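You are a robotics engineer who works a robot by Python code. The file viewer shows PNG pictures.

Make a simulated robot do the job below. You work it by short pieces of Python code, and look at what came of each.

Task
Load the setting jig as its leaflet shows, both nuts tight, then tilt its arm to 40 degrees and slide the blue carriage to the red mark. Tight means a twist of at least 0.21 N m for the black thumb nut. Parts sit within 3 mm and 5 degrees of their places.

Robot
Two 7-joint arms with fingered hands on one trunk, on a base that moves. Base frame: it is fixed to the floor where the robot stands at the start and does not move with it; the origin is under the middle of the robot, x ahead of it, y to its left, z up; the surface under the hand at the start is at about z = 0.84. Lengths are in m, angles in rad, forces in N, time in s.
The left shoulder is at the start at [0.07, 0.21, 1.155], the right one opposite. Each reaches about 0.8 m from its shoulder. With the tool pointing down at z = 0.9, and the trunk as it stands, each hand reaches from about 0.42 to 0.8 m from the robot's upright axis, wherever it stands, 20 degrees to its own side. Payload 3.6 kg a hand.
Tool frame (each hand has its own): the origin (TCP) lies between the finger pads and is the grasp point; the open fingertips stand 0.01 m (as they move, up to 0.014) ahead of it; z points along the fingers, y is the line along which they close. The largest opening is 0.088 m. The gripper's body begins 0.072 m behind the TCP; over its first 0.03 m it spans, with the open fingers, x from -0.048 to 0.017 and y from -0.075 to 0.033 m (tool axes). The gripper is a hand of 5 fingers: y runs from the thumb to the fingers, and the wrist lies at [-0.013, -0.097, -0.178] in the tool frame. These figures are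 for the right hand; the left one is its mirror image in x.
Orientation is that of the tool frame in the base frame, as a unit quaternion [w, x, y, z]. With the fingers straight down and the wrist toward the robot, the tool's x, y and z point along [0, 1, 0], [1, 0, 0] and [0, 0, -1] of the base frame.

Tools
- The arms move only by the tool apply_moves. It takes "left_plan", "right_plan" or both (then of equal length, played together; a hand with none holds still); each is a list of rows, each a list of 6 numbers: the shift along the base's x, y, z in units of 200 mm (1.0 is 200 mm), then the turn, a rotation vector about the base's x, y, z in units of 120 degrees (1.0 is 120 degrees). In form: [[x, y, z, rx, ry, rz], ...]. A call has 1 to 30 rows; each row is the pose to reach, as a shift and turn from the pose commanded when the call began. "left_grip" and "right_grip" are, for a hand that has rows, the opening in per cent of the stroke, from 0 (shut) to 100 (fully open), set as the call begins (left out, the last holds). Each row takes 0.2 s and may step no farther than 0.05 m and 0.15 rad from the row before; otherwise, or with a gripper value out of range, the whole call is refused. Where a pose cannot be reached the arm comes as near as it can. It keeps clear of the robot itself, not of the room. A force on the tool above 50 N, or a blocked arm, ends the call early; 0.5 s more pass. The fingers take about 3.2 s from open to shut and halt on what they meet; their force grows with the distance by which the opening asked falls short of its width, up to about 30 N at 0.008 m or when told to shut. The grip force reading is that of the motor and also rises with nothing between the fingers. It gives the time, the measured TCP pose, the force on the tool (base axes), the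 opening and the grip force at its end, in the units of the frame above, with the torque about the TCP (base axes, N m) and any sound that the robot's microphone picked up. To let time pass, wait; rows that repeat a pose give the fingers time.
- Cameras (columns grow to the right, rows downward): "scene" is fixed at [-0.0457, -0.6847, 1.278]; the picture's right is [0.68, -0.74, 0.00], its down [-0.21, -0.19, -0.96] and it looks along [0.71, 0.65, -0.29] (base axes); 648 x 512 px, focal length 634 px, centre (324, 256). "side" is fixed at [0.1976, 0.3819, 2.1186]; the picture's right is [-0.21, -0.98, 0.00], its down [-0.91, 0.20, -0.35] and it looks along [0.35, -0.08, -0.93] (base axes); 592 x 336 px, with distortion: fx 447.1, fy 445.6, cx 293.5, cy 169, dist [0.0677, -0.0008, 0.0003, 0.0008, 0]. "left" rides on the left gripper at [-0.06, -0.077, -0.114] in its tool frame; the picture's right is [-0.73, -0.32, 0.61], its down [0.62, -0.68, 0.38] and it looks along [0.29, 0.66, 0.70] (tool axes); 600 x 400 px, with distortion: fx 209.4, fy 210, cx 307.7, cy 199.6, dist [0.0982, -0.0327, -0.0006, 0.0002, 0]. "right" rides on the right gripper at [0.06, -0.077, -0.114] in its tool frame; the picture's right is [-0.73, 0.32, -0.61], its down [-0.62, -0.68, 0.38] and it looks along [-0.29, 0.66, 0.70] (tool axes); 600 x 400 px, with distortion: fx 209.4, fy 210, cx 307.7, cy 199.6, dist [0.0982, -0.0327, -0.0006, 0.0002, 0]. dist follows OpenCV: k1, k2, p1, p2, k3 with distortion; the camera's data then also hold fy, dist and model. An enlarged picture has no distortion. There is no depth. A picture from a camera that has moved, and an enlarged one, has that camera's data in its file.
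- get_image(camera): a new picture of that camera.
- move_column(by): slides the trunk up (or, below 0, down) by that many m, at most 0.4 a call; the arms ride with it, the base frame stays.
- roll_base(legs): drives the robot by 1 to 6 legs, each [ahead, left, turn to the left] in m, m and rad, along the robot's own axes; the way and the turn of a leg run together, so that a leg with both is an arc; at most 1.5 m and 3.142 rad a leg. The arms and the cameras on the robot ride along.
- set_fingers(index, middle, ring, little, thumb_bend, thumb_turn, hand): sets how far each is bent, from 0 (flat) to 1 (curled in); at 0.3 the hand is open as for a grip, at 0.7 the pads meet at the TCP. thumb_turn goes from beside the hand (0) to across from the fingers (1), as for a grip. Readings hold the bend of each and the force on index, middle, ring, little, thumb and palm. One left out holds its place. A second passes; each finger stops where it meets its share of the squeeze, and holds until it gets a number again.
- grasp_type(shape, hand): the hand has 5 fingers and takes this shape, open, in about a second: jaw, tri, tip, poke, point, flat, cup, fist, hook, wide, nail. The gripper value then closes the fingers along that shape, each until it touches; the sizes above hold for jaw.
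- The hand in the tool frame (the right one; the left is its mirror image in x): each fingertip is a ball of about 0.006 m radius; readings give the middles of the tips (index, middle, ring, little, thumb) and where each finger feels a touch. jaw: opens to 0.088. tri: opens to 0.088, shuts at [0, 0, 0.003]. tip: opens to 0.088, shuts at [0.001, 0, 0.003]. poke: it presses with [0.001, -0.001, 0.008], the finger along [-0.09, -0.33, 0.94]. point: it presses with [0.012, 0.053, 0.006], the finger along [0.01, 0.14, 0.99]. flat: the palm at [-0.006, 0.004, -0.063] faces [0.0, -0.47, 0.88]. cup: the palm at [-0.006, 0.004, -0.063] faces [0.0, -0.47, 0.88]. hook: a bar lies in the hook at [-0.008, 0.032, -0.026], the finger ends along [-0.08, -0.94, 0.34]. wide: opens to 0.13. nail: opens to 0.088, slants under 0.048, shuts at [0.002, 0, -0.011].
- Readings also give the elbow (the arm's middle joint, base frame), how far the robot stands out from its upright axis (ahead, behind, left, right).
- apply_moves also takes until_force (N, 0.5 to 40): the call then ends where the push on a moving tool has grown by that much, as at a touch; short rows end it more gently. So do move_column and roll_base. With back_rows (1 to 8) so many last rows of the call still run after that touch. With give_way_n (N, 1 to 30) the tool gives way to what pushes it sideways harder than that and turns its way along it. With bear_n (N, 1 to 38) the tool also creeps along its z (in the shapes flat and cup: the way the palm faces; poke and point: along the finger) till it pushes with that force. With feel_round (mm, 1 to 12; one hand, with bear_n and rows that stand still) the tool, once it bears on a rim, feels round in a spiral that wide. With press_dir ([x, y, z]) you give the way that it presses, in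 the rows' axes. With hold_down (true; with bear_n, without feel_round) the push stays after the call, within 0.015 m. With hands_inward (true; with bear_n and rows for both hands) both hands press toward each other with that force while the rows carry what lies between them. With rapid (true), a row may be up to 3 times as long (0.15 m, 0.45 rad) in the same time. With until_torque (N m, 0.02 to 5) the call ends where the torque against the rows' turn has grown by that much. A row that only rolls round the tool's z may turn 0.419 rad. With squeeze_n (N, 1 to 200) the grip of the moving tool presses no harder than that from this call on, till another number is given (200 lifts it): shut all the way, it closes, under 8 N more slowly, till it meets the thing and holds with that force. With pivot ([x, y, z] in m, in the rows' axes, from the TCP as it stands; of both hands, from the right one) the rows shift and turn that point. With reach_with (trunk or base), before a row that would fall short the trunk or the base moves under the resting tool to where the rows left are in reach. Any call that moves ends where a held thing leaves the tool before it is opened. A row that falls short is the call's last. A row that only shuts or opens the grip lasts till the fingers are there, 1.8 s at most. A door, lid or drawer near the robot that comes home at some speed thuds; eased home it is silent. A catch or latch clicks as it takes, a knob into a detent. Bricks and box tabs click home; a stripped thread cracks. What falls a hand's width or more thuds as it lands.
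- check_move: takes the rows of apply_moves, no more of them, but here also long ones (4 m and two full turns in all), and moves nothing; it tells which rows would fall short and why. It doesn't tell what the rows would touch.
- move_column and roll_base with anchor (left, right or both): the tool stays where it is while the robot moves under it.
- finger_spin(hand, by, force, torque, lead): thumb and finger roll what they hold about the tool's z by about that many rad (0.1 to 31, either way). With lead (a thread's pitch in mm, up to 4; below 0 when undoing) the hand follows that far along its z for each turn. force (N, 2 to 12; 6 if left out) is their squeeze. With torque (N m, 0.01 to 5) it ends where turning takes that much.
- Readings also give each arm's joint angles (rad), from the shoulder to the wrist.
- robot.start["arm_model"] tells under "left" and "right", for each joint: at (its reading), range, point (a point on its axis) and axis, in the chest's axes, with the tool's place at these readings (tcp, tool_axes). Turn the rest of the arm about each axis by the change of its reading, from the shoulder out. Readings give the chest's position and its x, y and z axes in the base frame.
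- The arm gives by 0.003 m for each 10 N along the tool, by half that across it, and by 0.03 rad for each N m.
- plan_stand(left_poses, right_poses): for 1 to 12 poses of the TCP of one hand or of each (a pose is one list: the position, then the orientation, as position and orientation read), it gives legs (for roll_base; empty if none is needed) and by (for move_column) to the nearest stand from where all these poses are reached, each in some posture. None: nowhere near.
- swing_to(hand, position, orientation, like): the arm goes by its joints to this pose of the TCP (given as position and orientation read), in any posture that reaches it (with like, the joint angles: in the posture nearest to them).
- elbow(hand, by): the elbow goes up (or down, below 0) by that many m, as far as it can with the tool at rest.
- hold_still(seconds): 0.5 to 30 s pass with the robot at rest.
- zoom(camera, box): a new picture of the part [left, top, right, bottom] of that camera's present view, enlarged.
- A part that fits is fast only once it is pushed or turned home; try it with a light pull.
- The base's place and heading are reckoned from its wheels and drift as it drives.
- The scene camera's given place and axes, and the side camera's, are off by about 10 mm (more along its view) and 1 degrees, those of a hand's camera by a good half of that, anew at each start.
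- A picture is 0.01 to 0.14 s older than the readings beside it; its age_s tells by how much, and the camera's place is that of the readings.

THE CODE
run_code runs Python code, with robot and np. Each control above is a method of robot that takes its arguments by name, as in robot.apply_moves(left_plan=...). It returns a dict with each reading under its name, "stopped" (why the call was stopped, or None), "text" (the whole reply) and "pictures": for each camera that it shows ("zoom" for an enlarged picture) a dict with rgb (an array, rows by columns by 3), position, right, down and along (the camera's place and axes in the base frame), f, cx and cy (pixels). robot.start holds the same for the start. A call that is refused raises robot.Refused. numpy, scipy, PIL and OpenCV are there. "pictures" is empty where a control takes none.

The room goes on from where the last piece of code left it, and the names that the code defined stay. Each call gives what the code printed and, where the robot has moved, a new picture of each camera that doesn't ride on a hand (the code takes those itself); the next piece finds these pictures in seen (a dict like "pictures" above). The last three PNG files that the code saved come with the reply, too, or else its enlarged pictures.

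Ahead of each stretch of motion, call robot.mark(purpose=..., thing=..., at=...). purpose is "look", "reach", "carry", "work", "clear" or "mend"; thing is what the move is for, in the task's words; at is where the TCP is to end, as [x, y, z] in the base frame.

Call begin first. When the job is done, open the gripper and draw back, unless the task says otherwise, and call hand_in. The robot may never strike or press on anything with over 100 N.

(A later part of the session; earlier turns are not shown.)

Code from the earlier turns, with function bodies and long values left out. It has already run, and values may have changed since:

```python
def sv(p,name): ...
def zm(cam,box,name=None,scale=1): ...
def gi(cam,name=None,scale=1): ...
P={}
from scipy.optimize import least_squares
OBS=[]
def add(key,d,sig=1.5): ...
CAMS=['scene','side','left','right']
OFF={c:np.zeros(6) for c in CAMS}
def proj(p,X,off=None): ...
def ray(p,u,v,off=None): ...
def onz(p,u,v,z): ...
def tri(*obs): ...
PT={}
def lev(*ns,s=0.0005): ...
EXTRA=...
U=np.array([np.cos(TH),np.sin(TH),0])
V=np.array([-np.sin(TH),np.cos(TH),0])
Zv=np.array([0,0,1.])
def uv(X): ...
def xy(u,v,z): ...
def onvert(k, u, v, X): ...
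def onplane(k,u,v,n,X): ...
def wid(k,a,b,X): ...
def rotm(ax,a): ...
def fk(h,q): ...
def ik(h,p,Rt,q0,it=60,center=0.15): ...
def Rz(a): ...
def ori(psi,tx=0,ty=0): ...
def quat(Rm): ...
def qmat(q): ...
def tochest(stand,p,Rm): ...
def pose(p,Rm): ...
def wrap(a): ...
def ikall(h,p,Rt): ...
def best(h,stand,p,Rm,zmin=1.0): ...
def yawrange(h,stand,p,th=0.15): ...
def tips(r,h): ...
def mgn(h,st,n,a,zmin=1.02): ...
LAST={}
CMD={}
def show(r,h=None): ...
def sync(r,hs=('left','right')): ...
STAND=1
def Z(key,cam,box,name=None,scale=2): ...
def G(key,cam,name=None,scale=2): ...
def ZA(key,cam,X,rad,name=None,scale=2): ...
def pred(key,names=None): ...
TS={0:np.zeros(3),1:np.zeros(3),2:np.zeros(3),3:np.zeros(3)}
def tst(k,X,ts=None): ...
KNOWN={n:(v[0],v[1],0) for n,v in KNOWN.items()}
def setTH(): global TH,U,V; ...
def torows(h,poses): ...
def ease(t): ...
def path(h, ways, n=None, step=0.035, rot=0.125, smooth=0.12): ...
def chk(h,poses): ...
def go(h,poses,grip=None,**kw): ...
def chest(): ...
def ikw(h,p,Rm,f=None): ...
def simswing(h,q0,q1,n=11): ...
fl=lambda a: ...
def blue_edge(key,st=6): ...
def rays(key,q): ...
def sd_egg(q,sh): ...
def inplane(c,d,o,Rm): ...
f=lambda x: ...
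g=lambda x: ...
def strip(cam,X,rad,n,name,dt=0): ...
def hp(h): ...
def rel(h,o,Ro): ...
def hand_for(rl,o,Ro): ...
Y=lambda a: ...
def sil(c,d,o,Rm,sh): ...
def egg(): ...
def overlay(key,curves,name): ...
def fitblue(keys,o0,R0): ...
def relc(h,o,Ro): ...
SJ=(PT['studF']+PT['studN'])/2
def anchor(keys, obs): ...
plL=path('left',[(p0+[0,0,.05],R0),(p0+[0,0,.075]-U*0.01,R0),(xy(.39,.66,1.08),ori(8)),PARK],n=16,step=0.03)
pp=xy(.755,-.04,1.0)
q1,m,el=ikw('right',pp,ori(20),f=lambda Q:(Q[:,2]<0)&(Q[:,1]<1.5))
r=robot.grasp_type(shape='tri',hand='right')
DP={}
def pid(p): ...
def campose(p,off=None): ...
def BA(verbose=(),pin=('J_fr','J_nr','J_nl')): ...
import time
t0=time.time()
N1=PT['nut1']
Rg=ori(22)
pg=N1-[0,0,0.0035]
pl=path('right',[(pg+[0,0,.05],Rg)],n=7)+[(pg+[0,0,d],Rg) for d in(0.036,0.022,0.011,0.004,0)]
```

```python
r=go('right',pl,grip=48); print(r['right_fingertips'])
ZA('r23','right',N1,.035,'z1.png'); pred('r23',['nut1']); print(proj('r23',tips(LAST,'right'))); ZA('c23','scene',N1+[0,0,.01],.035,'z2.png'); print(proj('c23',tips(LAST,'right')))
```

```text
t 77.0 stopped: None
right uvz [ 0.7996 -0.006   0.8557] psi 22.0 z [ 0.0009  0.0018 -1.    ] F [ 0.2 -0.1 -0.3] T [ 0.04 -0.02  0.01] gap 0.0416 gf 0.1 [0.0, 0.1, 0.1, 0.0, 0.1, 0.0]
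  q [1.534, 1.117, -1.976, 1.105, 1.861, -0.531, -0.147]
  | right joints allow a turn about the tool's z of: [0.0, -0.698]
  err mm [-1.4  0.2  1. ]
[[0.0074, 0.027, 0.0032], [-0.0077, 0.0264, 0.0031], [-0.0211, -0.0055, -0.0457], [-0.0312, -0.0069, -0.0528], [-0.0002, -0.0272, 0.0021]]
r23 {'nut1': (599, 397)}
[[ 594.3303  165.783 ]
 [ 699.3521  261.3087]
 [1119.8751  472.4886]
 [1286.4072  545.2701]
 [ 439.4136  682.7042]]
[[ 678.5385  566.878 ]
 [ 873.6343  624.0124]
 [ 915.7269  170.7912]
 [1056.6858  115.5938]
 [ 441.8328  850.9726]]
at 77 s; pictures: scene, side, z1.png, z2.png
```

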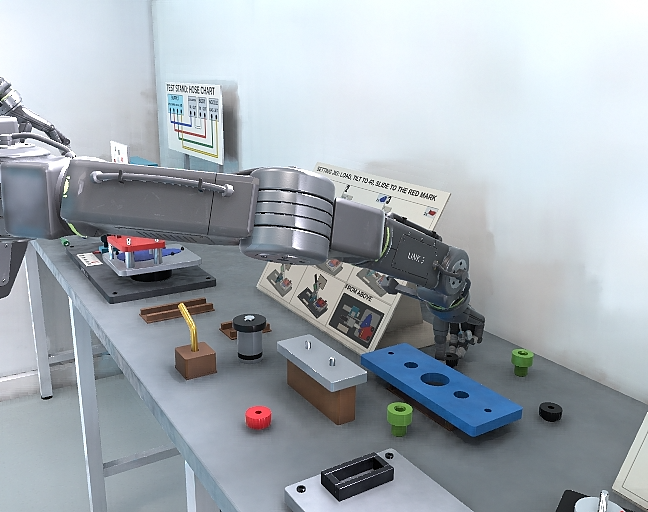

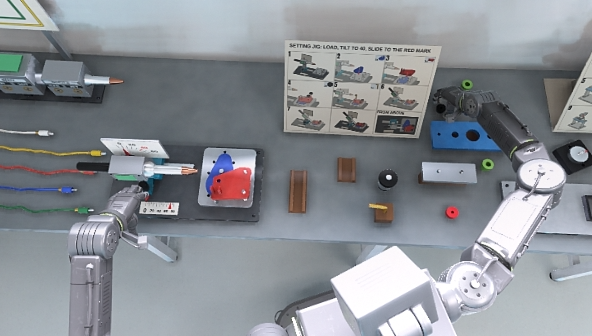

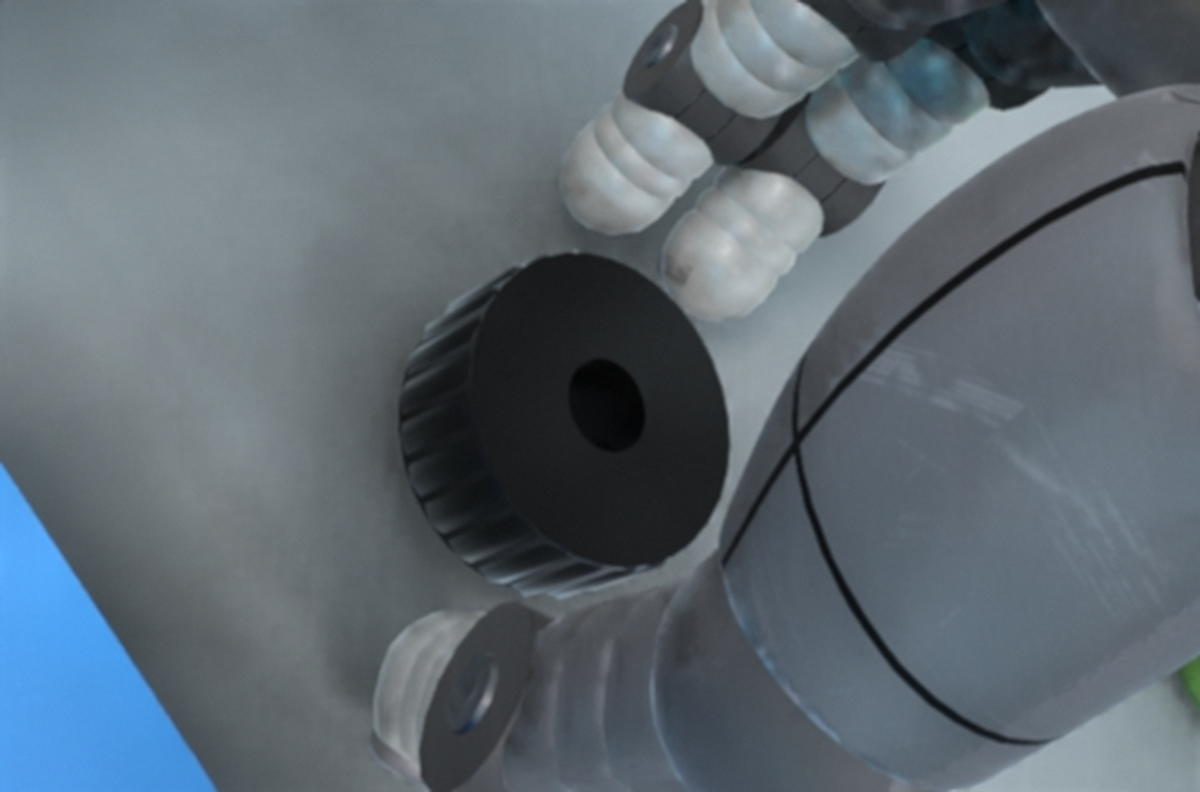

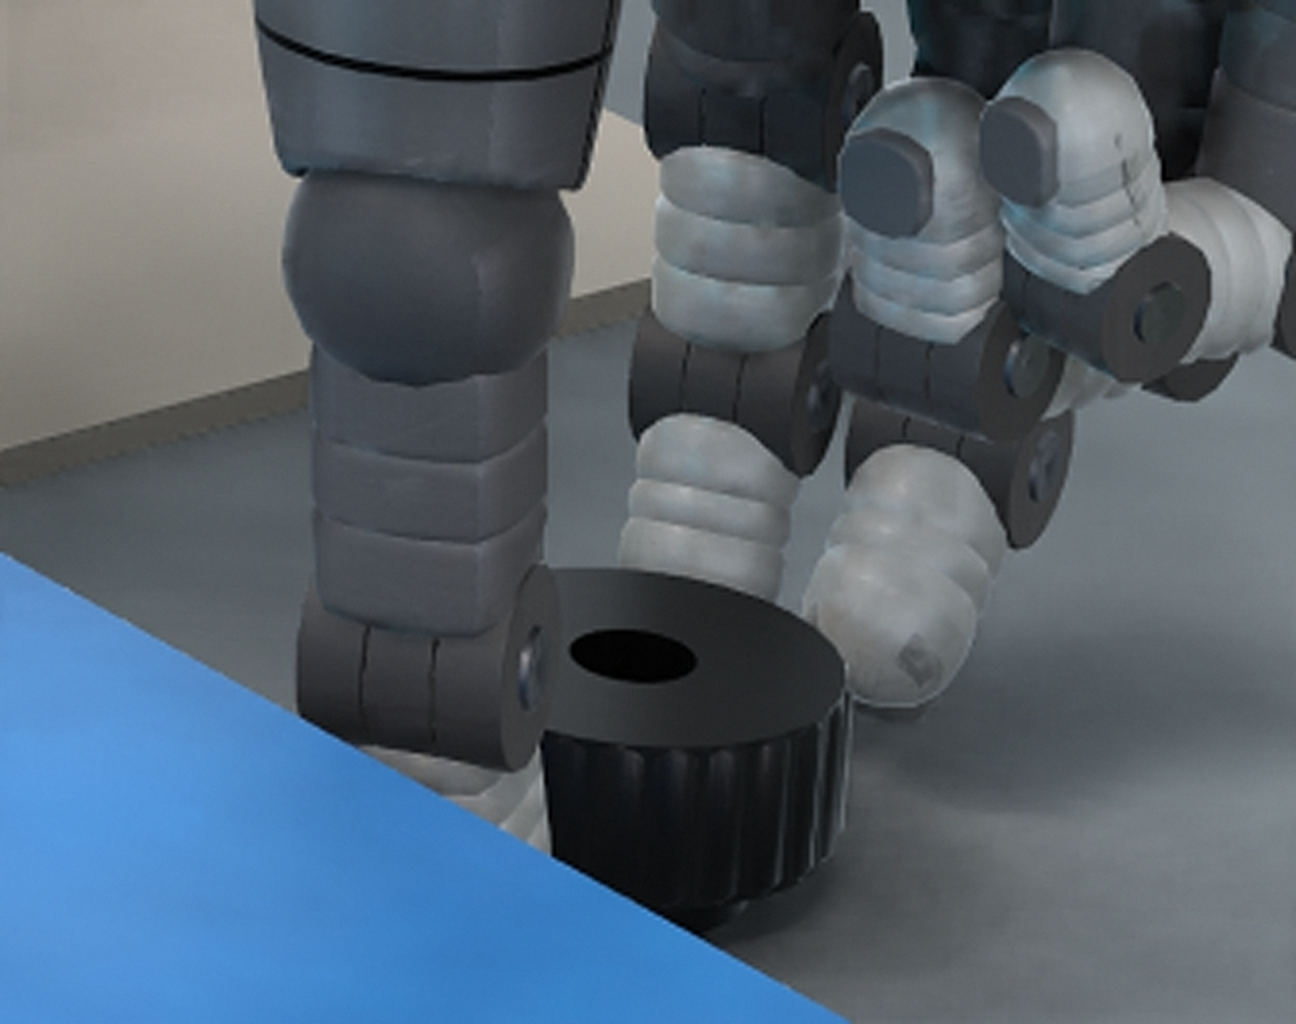

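```python
add('r23',dict(nut1=(607,405)),2.5)
for n,x in zip(['ri23','rm23','rr23','rl23','rt23'],tips(LAST,'right')): KNOWN[n]=(x,0.001,1)
add('r23',dict(ri23=(612,185),rm23=(717,268)),3); add('c23',dict(rm23=(888,620),nut1=(633,655)),4)
pg=pg+U*0.001-V*0.0004-[0,0,0.0008]
r=go('right',[(pg,Rg)]*8,grip=0,squeeze_n=9); print(r['right_fingertips'])
ZA('r24a','right',N1,.035,'z1.png')
if r['right_finger_gap']>0.015:
    robot.mark(purpose='carry',thing='black thumb nut',at=fl(PT['studF']+[0,0,.013]))
    r=go('right',[(pg+[0,0,d],Rg) for d in(0.004,0.012,0.024,0.036)]); print(r['right_fingertips'])
ZA('r24','right',N1+[0,0,.036],.035,'z2.png'); ZA('c24','scene',N1+[0,0,.04],.035,'z3.png')
```

```text
t 79.0 stopped: None
right uvz [ 0.8024 -0.007   0.8544] psi 21.9 z [-0.0009  0.0027 -1.    ] F [ 0.  -0.4  0.3] T [ 0.01 -0.03  0.04] gap 0.0227 gf 8.9 [4.8, 3.5, 0.0, 0.0, 8.0, 0.1]
  q [1.531, 1.115, -1.974, 1.098, 1.866, -0.531, -0.154]
  | left_mean force: [0.07, 0.16, 0.0]
  | right_mean force: [0.16, 0.13, 0.02]
  | right_touch: [[0.0056, 0.0123, 0.0026], [-0.0056, 0.0123, 0.0022], -, -, [-0.0001, -0.0134, 0.0018]]
  | right joints allow a turn about the tool's z of: [0.0, -0.524]
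  err mm [ 0.4 -0.4  0.5]
[[0.0071, 0.0167, 0.0021], [-0.0077, 0.0172, 0.0025], [-0.0212, -0.006, -0.0523], [-0.0301, -0.0078, -0.0568], [0.0001, -0.0182, 0.0023]]
t 80.3 stopped: None
right uvz [ 0.8006 -0.0064  0.8924] psi 21.9 z [ 0.0009  0.0018 -1.    ] F [-0.2 -0.1  0. ] T [-0.    0.01 -0.01] gap 0.0227 gf 9.6 [4.8, 3.4, 0.0, 0.0, 7.9, 0.0]
  q [1.618, 1.155, -1.963, 1.159, 1.794, -0.613, -0.094]
  | right_touch: [[0.0059, 0.0132, 0.0032], [-0.0054, 0.0124, 0.003], -, -, [-0.0005, -0.0135, 0.0019]]
  | right joints allow a turn about the tool's z of: [0.0, -0.698]
  err mm [-1.4  0.2  2.5]
[[0.0071, 0.0167, 0.0021], [-0.0077, 0.0172, 0.0025], [-0.0206, -0.0042, -0.0558], [-0.031, -0.0051, -0.0584], [0.0001, -0.0182, 0.0023]]
at 80 s; pictures: scene, side, z1.png, z2.png, z3.png
```

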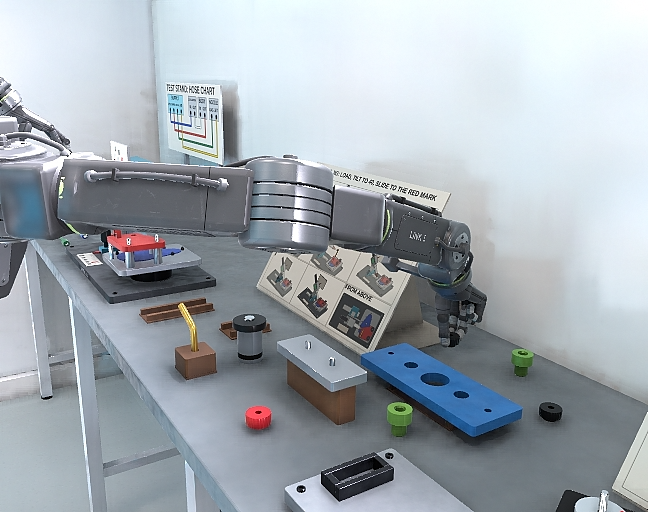

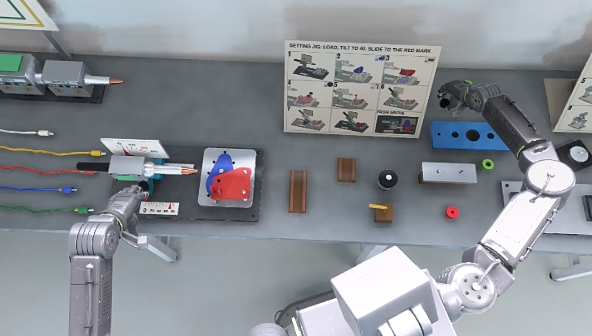

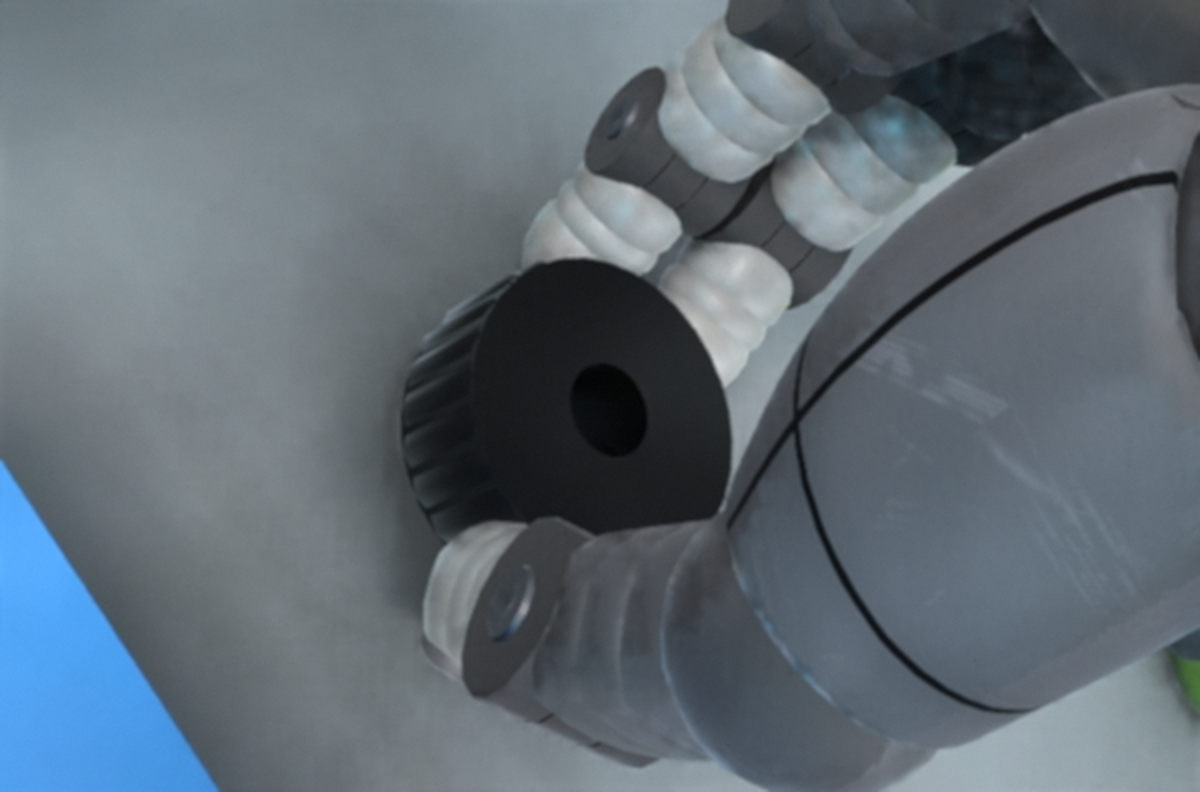

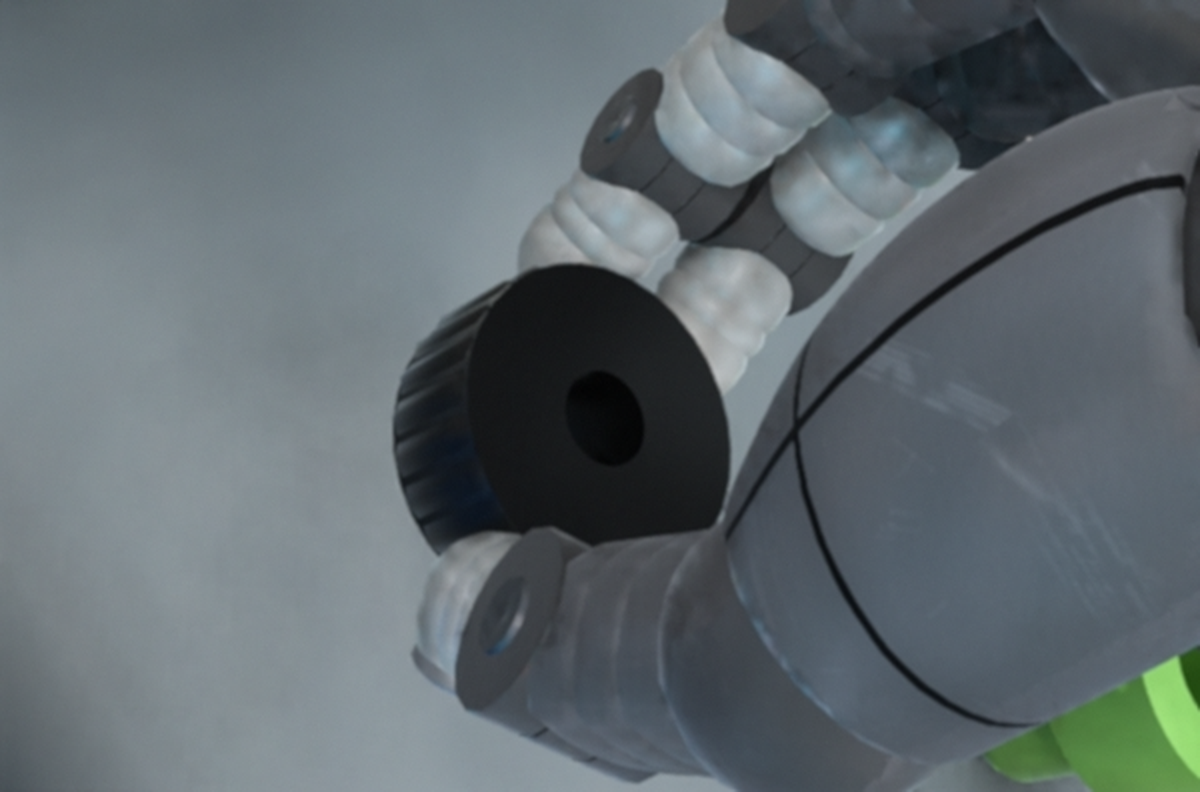

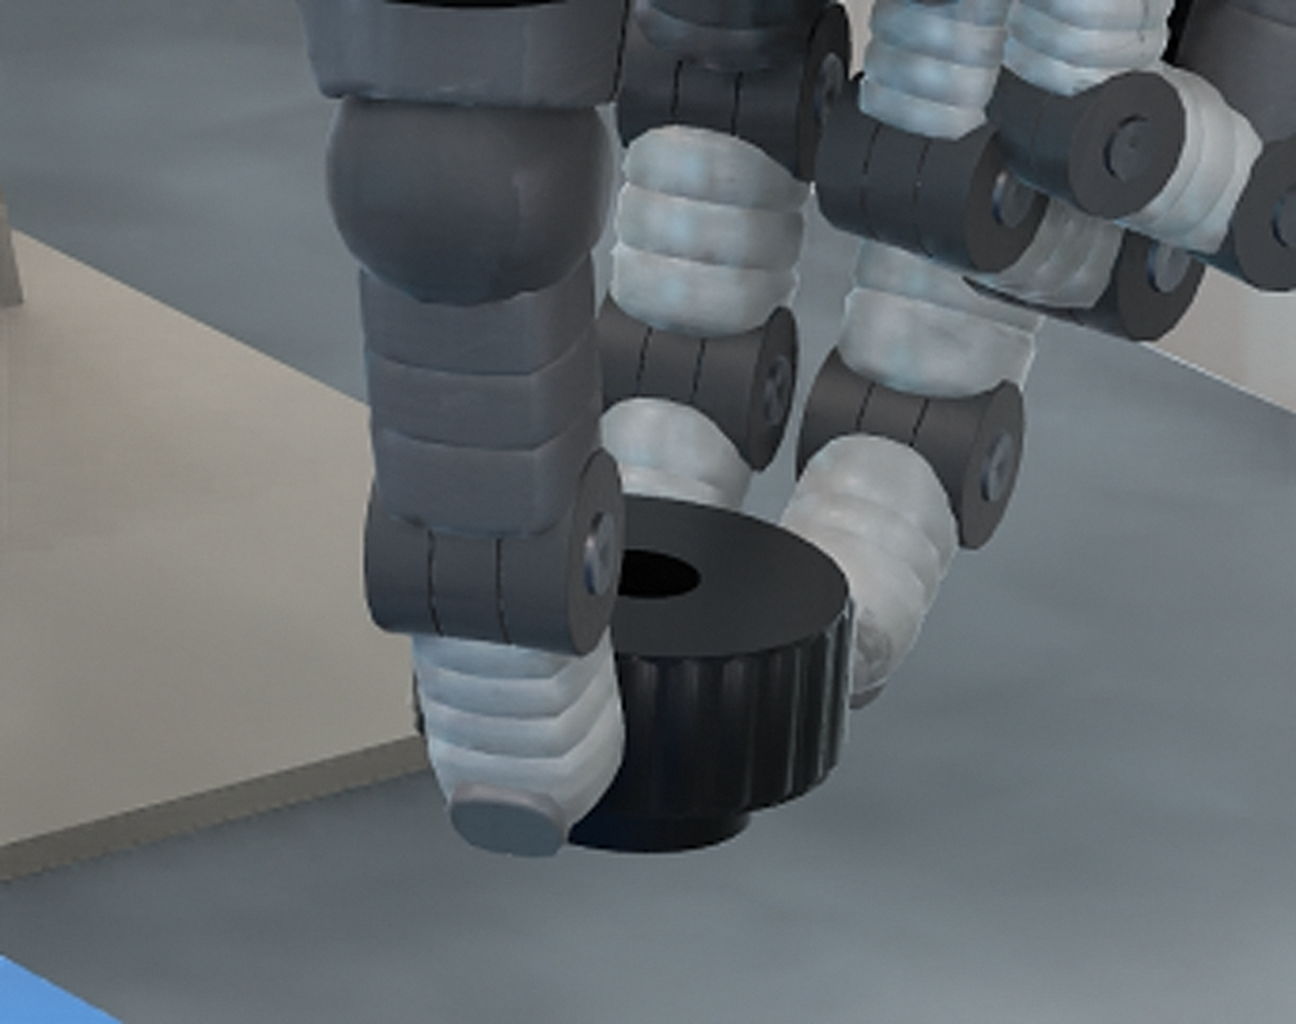

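```python
BA(['nut1','nut2','studF','studN'])
SF=PT['studF']; SN=PT['studN']
pl=path('right',[(xy(.785,-.008,.935),ori(24)),(xy(.68,.04,.98),ori(40)),(xy(.56,.40,1.005),ori(92)),(SF+[0,0,.036]-V*0.005,ori(115)),(SF+[0,0,.018],ori(115))],step=0.036)
t=robot.check_move(right_plan=torows('right',pl))['text']; print(len(pl),t)
if 'every row' in t:
    r=go('right',pl); X=SF+[0,0,.012]
    ZA('r25','right',X,.03,'z1.png'); ZA('c25','scene',X,.03,'z2.png'); ZA('l25','left',X,.03,'z3.png')
    for kk in('r25','c25','l25'): pred(kk,['studF','studN'])
```

```text
left [-0.0069 -0.0012  0.0015  0.0074  0.0019 -0.0047] [0.0004 0.0004 0.0005]
right [ 0.0022  0.002  -0.0102  0.0028  0.0049 -0.0106] [0.0007 0.0008 0.0008]
TS [array([ 0.0026,  0.0031, -0.0012])] cost 51.9 592 294
[]
nut1 [ 0.801  -0.0059  0.8578] [0.0006 0.0005 0.0005]
nut2 [ 0.8072 -0.1981  0.8579] [0.0009 0.0007 0.0006]
studF [0.5225 0.5827 0.9627] [0.0003 0.0003 0.0005]
studN [0.4646 0.5828 0.9627] [0.0003 0.0003 0.0005]
23 every row is in reach
right fingertips at the last pose, as now bent (base frame): [[0.647, 0.44, 0.978], [0.661, 0.442, 0.978], [0.678, 0.424, 1.036], [0.688, 0.425, 1.04], [0.66, 0.407, 0.979]]
t 86.2 stopped: None
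right uvz [0.5212 0.5817 0.9828] psi 114.7 z [-0.0038 -0.0014 -1.    ] F [ 1.3  0.1 -0.6] T [ 0.01 -0.01  0.  ] gap 0.0237 gf 8.8 [5.0, 3.6, 0.1, 0.0, 8.3, 0.0]
  q [1.609, 0.0, -1.632, 1.018, 2.063, -1.033, -0.757]
  | right_touch: [[0.0061, 0.0135, 0.0033], [-0.0051, 0.0136, 0.0029], -, -, [0.0006, -0.0141, 0.0027]]
  | right joints allow a turn about the tool's z of: [1.745, -0.349]
  err mm [-1.3 -1.   2.1]
r25 {'studF': (509, 438)}
c25 {'studF': (664, 699)}
l25 {'studF': (621, 497), 'studN': (1136, 704)}
at 86 s; pictures: scene, side, z1.png, z2.png, z3.png
```

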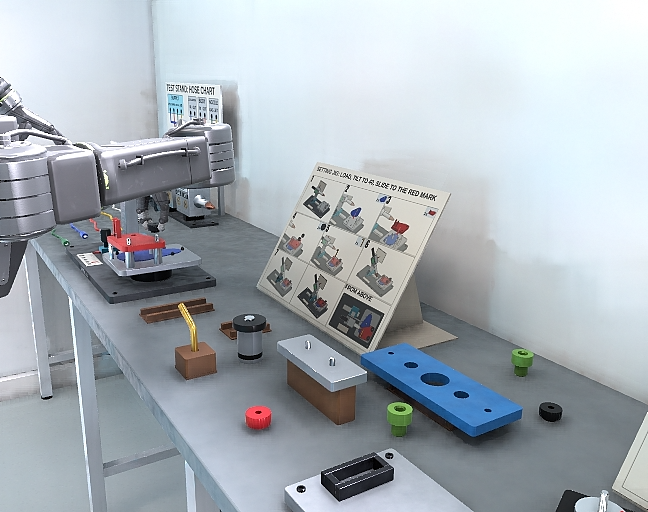

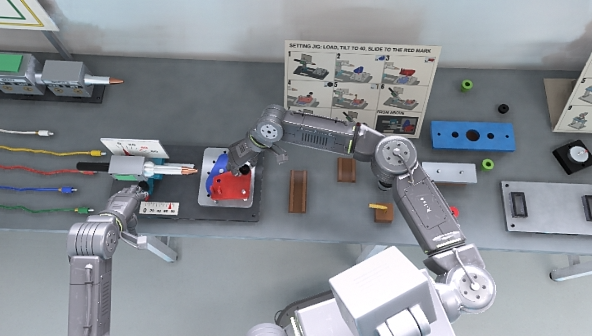

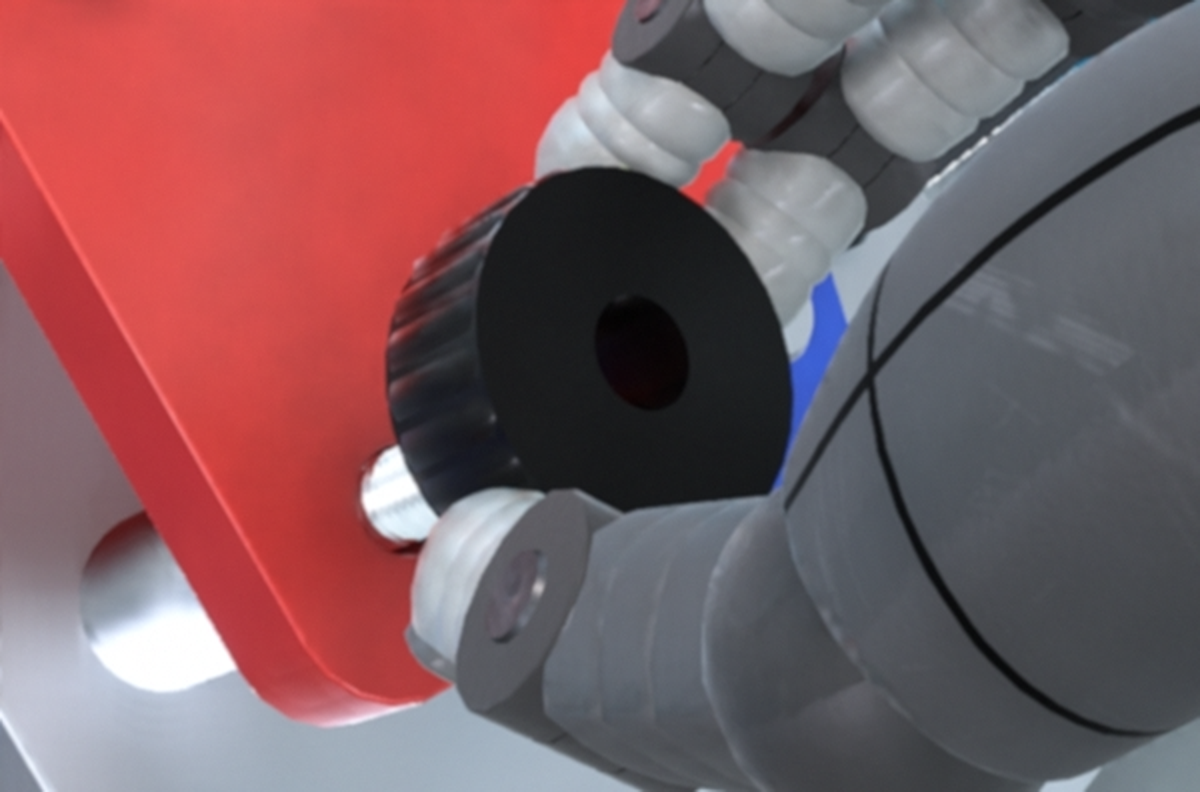

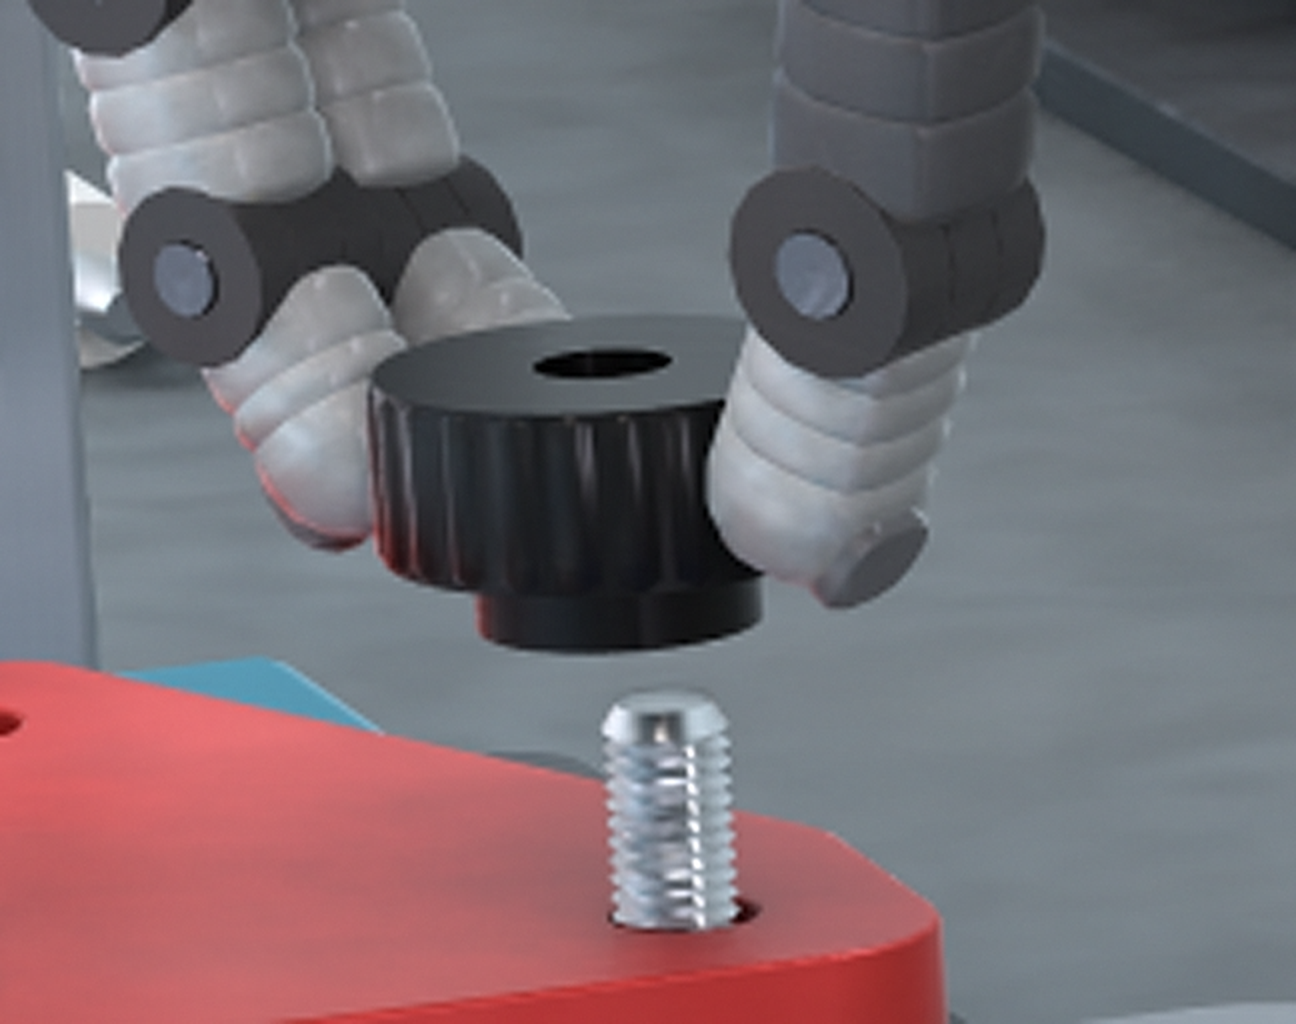

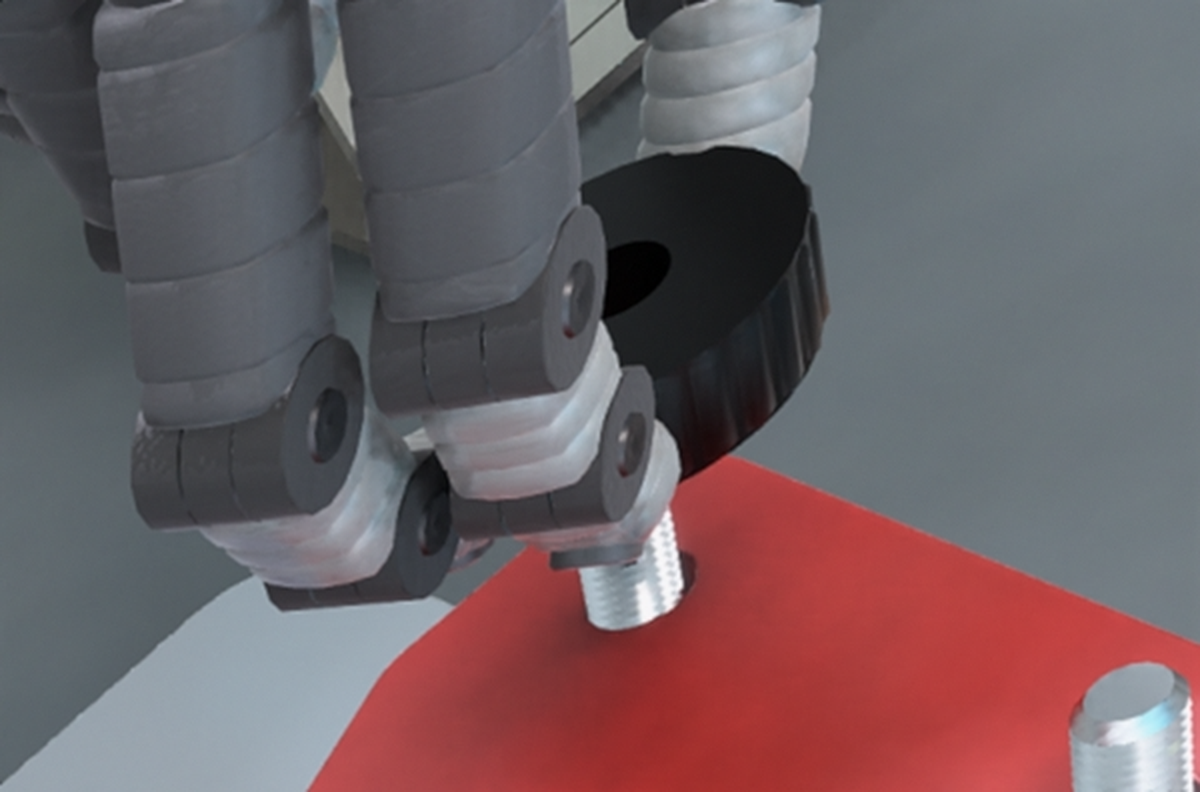

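```python
anchor(['l25'],[('l25',SN,1130,690)])
n1=tri(('c25',602,363),('l25',622,279)); n2=tri(('c25',602,363),('r25',642,352)); print(uv(n1-SF),uv(n2-SF))
print('bottom',uv(onvert('c25',620,625,n1)-n1))
ZA('s25','side',X,.035); 
def circ(c,r,n=Zv):
    a=np.cross(n,[1,0,0.]); a/=np.linalg.norm(a); b=np.cross(n,a); t=np.linspace(0,2*np.pi,48)[:,None]; return c+r*(a*np.cos(t)+b*np.sin(t))
cv=[circ(n1,.0041),circ(n1,.0137),circ(SF-[0,0,.014],.004),circ(SF-[0,0,.0617],.009),circ(SN,.003)]
overlay('s25',cv,'z1.png'); overlay('r25',cv,'z2.png'); overlay('l25',cv,'z3.png')
```

```text
anchor [-0.0009  0.0003 -0.0008]
[-0.0032 -0.0018  0.0231] [-0.003  -0.0029  0.0233]
bottom [ 0.0001 -0.     -0.0174]
at 86 s; pictures: z1.png, z2.png, z3.png
```

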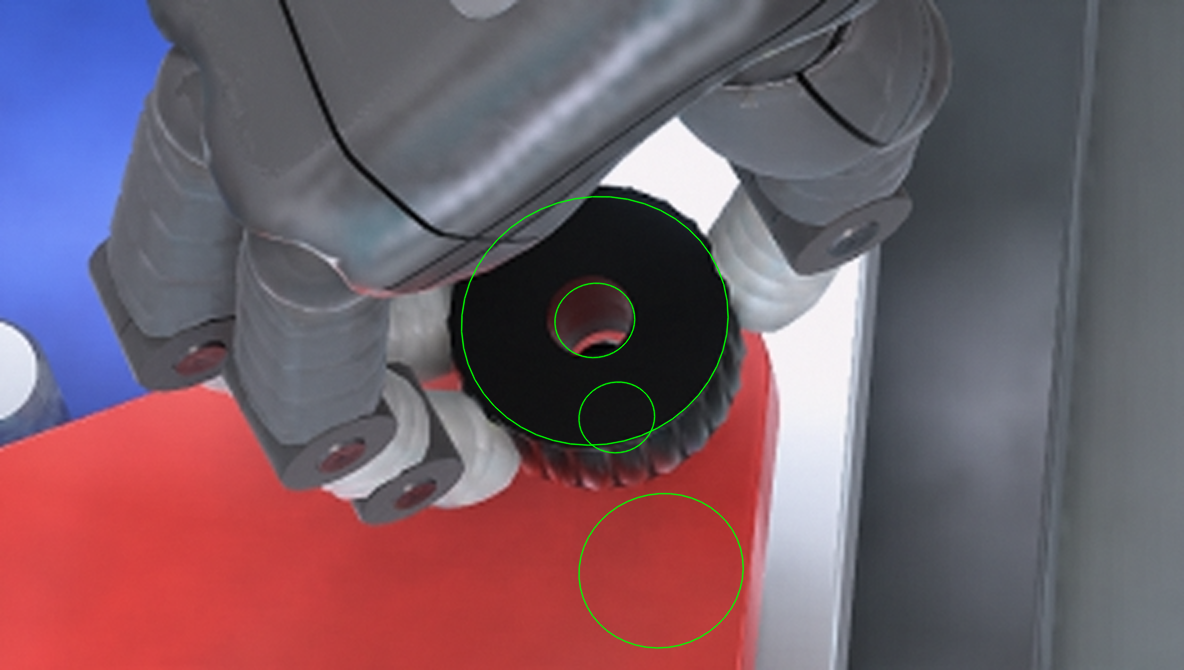

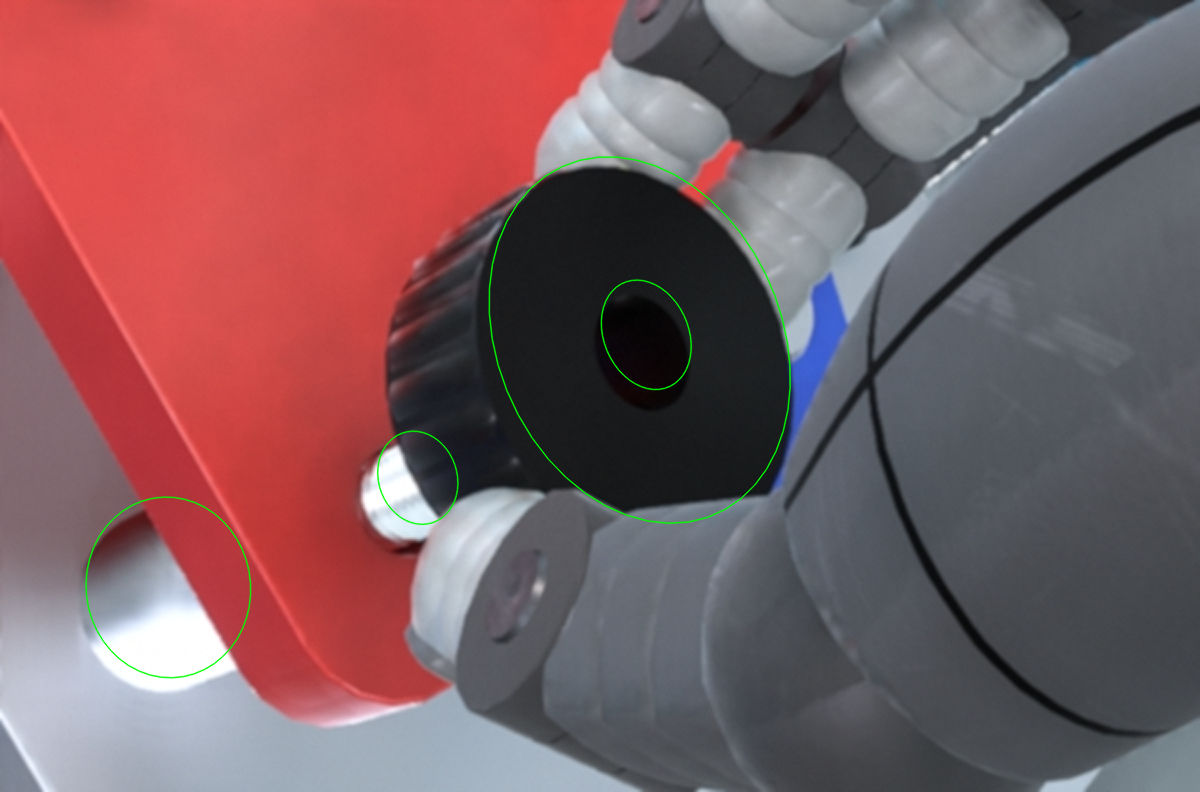

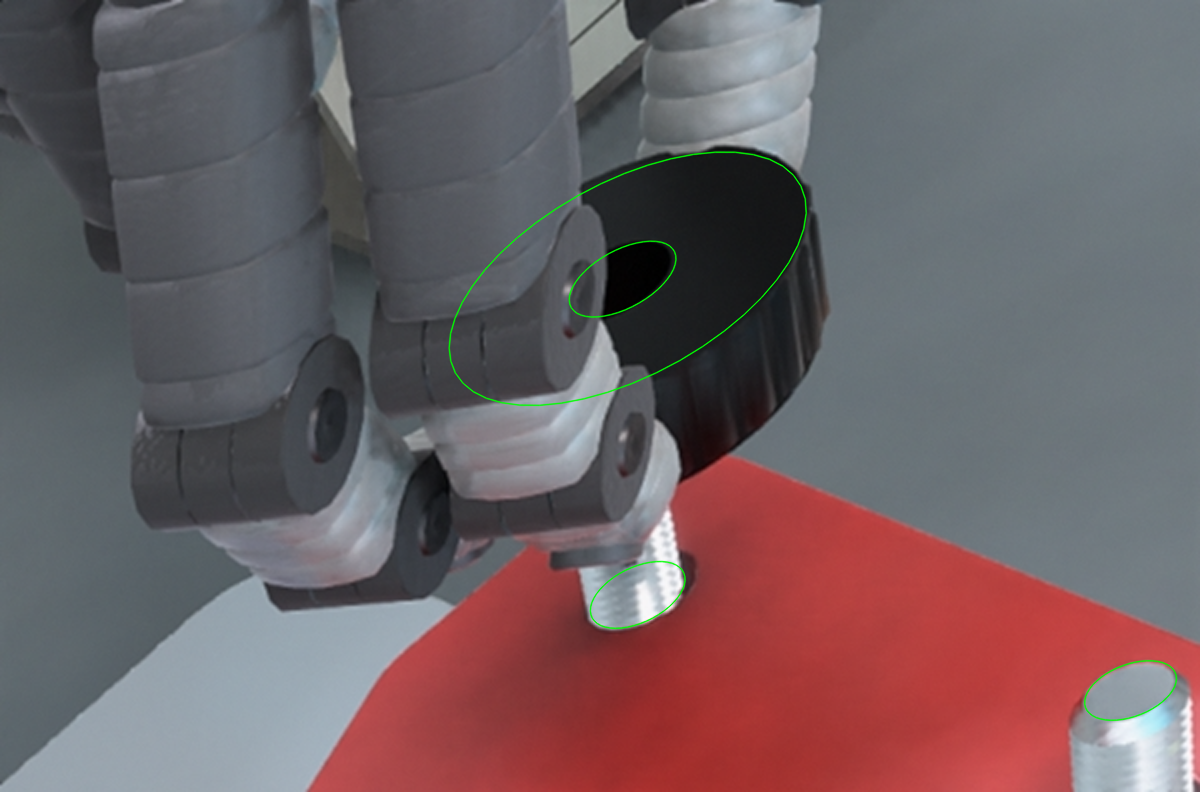

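```python
p0,R0=CMD['right']; p1=p0+U*0.003+V*0.0015
pl=[(p0+(p1-p0)*0.7-[0,0,.001],R0)]+[(p1-[0,0,d],R0) for d in(.0025,.004,.0055,.007,.0085,.010,.0115)]
r=go('right',pl,until_force=2.5)
X=SF+[0,0,.005]
ZA('r26','right',X,.03,'z1.png'); ZA('c26','scene',X,.03,'z2.png'); ZA('s26','side',X,.035,'z3.png'); pred('s26',['studF'])
```

```text
t 88.3 stopped: None
right uvz [0.5253 0.5836 0.97  ] psi 114.7 z [-0.0038 -0.0014 -1.    ] F [-0.3  0.6  0. ] T [0.01 0.   0.04] gap 0.0237 gf 8.7 [5.2, 3.6, 0.0, 0.0, 8.2, 0.0]
  q [1.583, -0.012, -1.63, 0.986, 2.054, -1.031, -0.782]
  | right_touch: [[0.0067, 0.0129, 0.0029], [-0.0049, 0.0125, 0.0027], -, -, [0.0, -0.0142, 0.0021]]
  | right joints allow a turn about the tool's z of: [1.745, -0.349]
  err mm [-0.2 -0.6  0.8]
s26 {'studF': (603, 343)}
at 88 s; pictures: scene, side, z1.png, z2.png, z3.png
```

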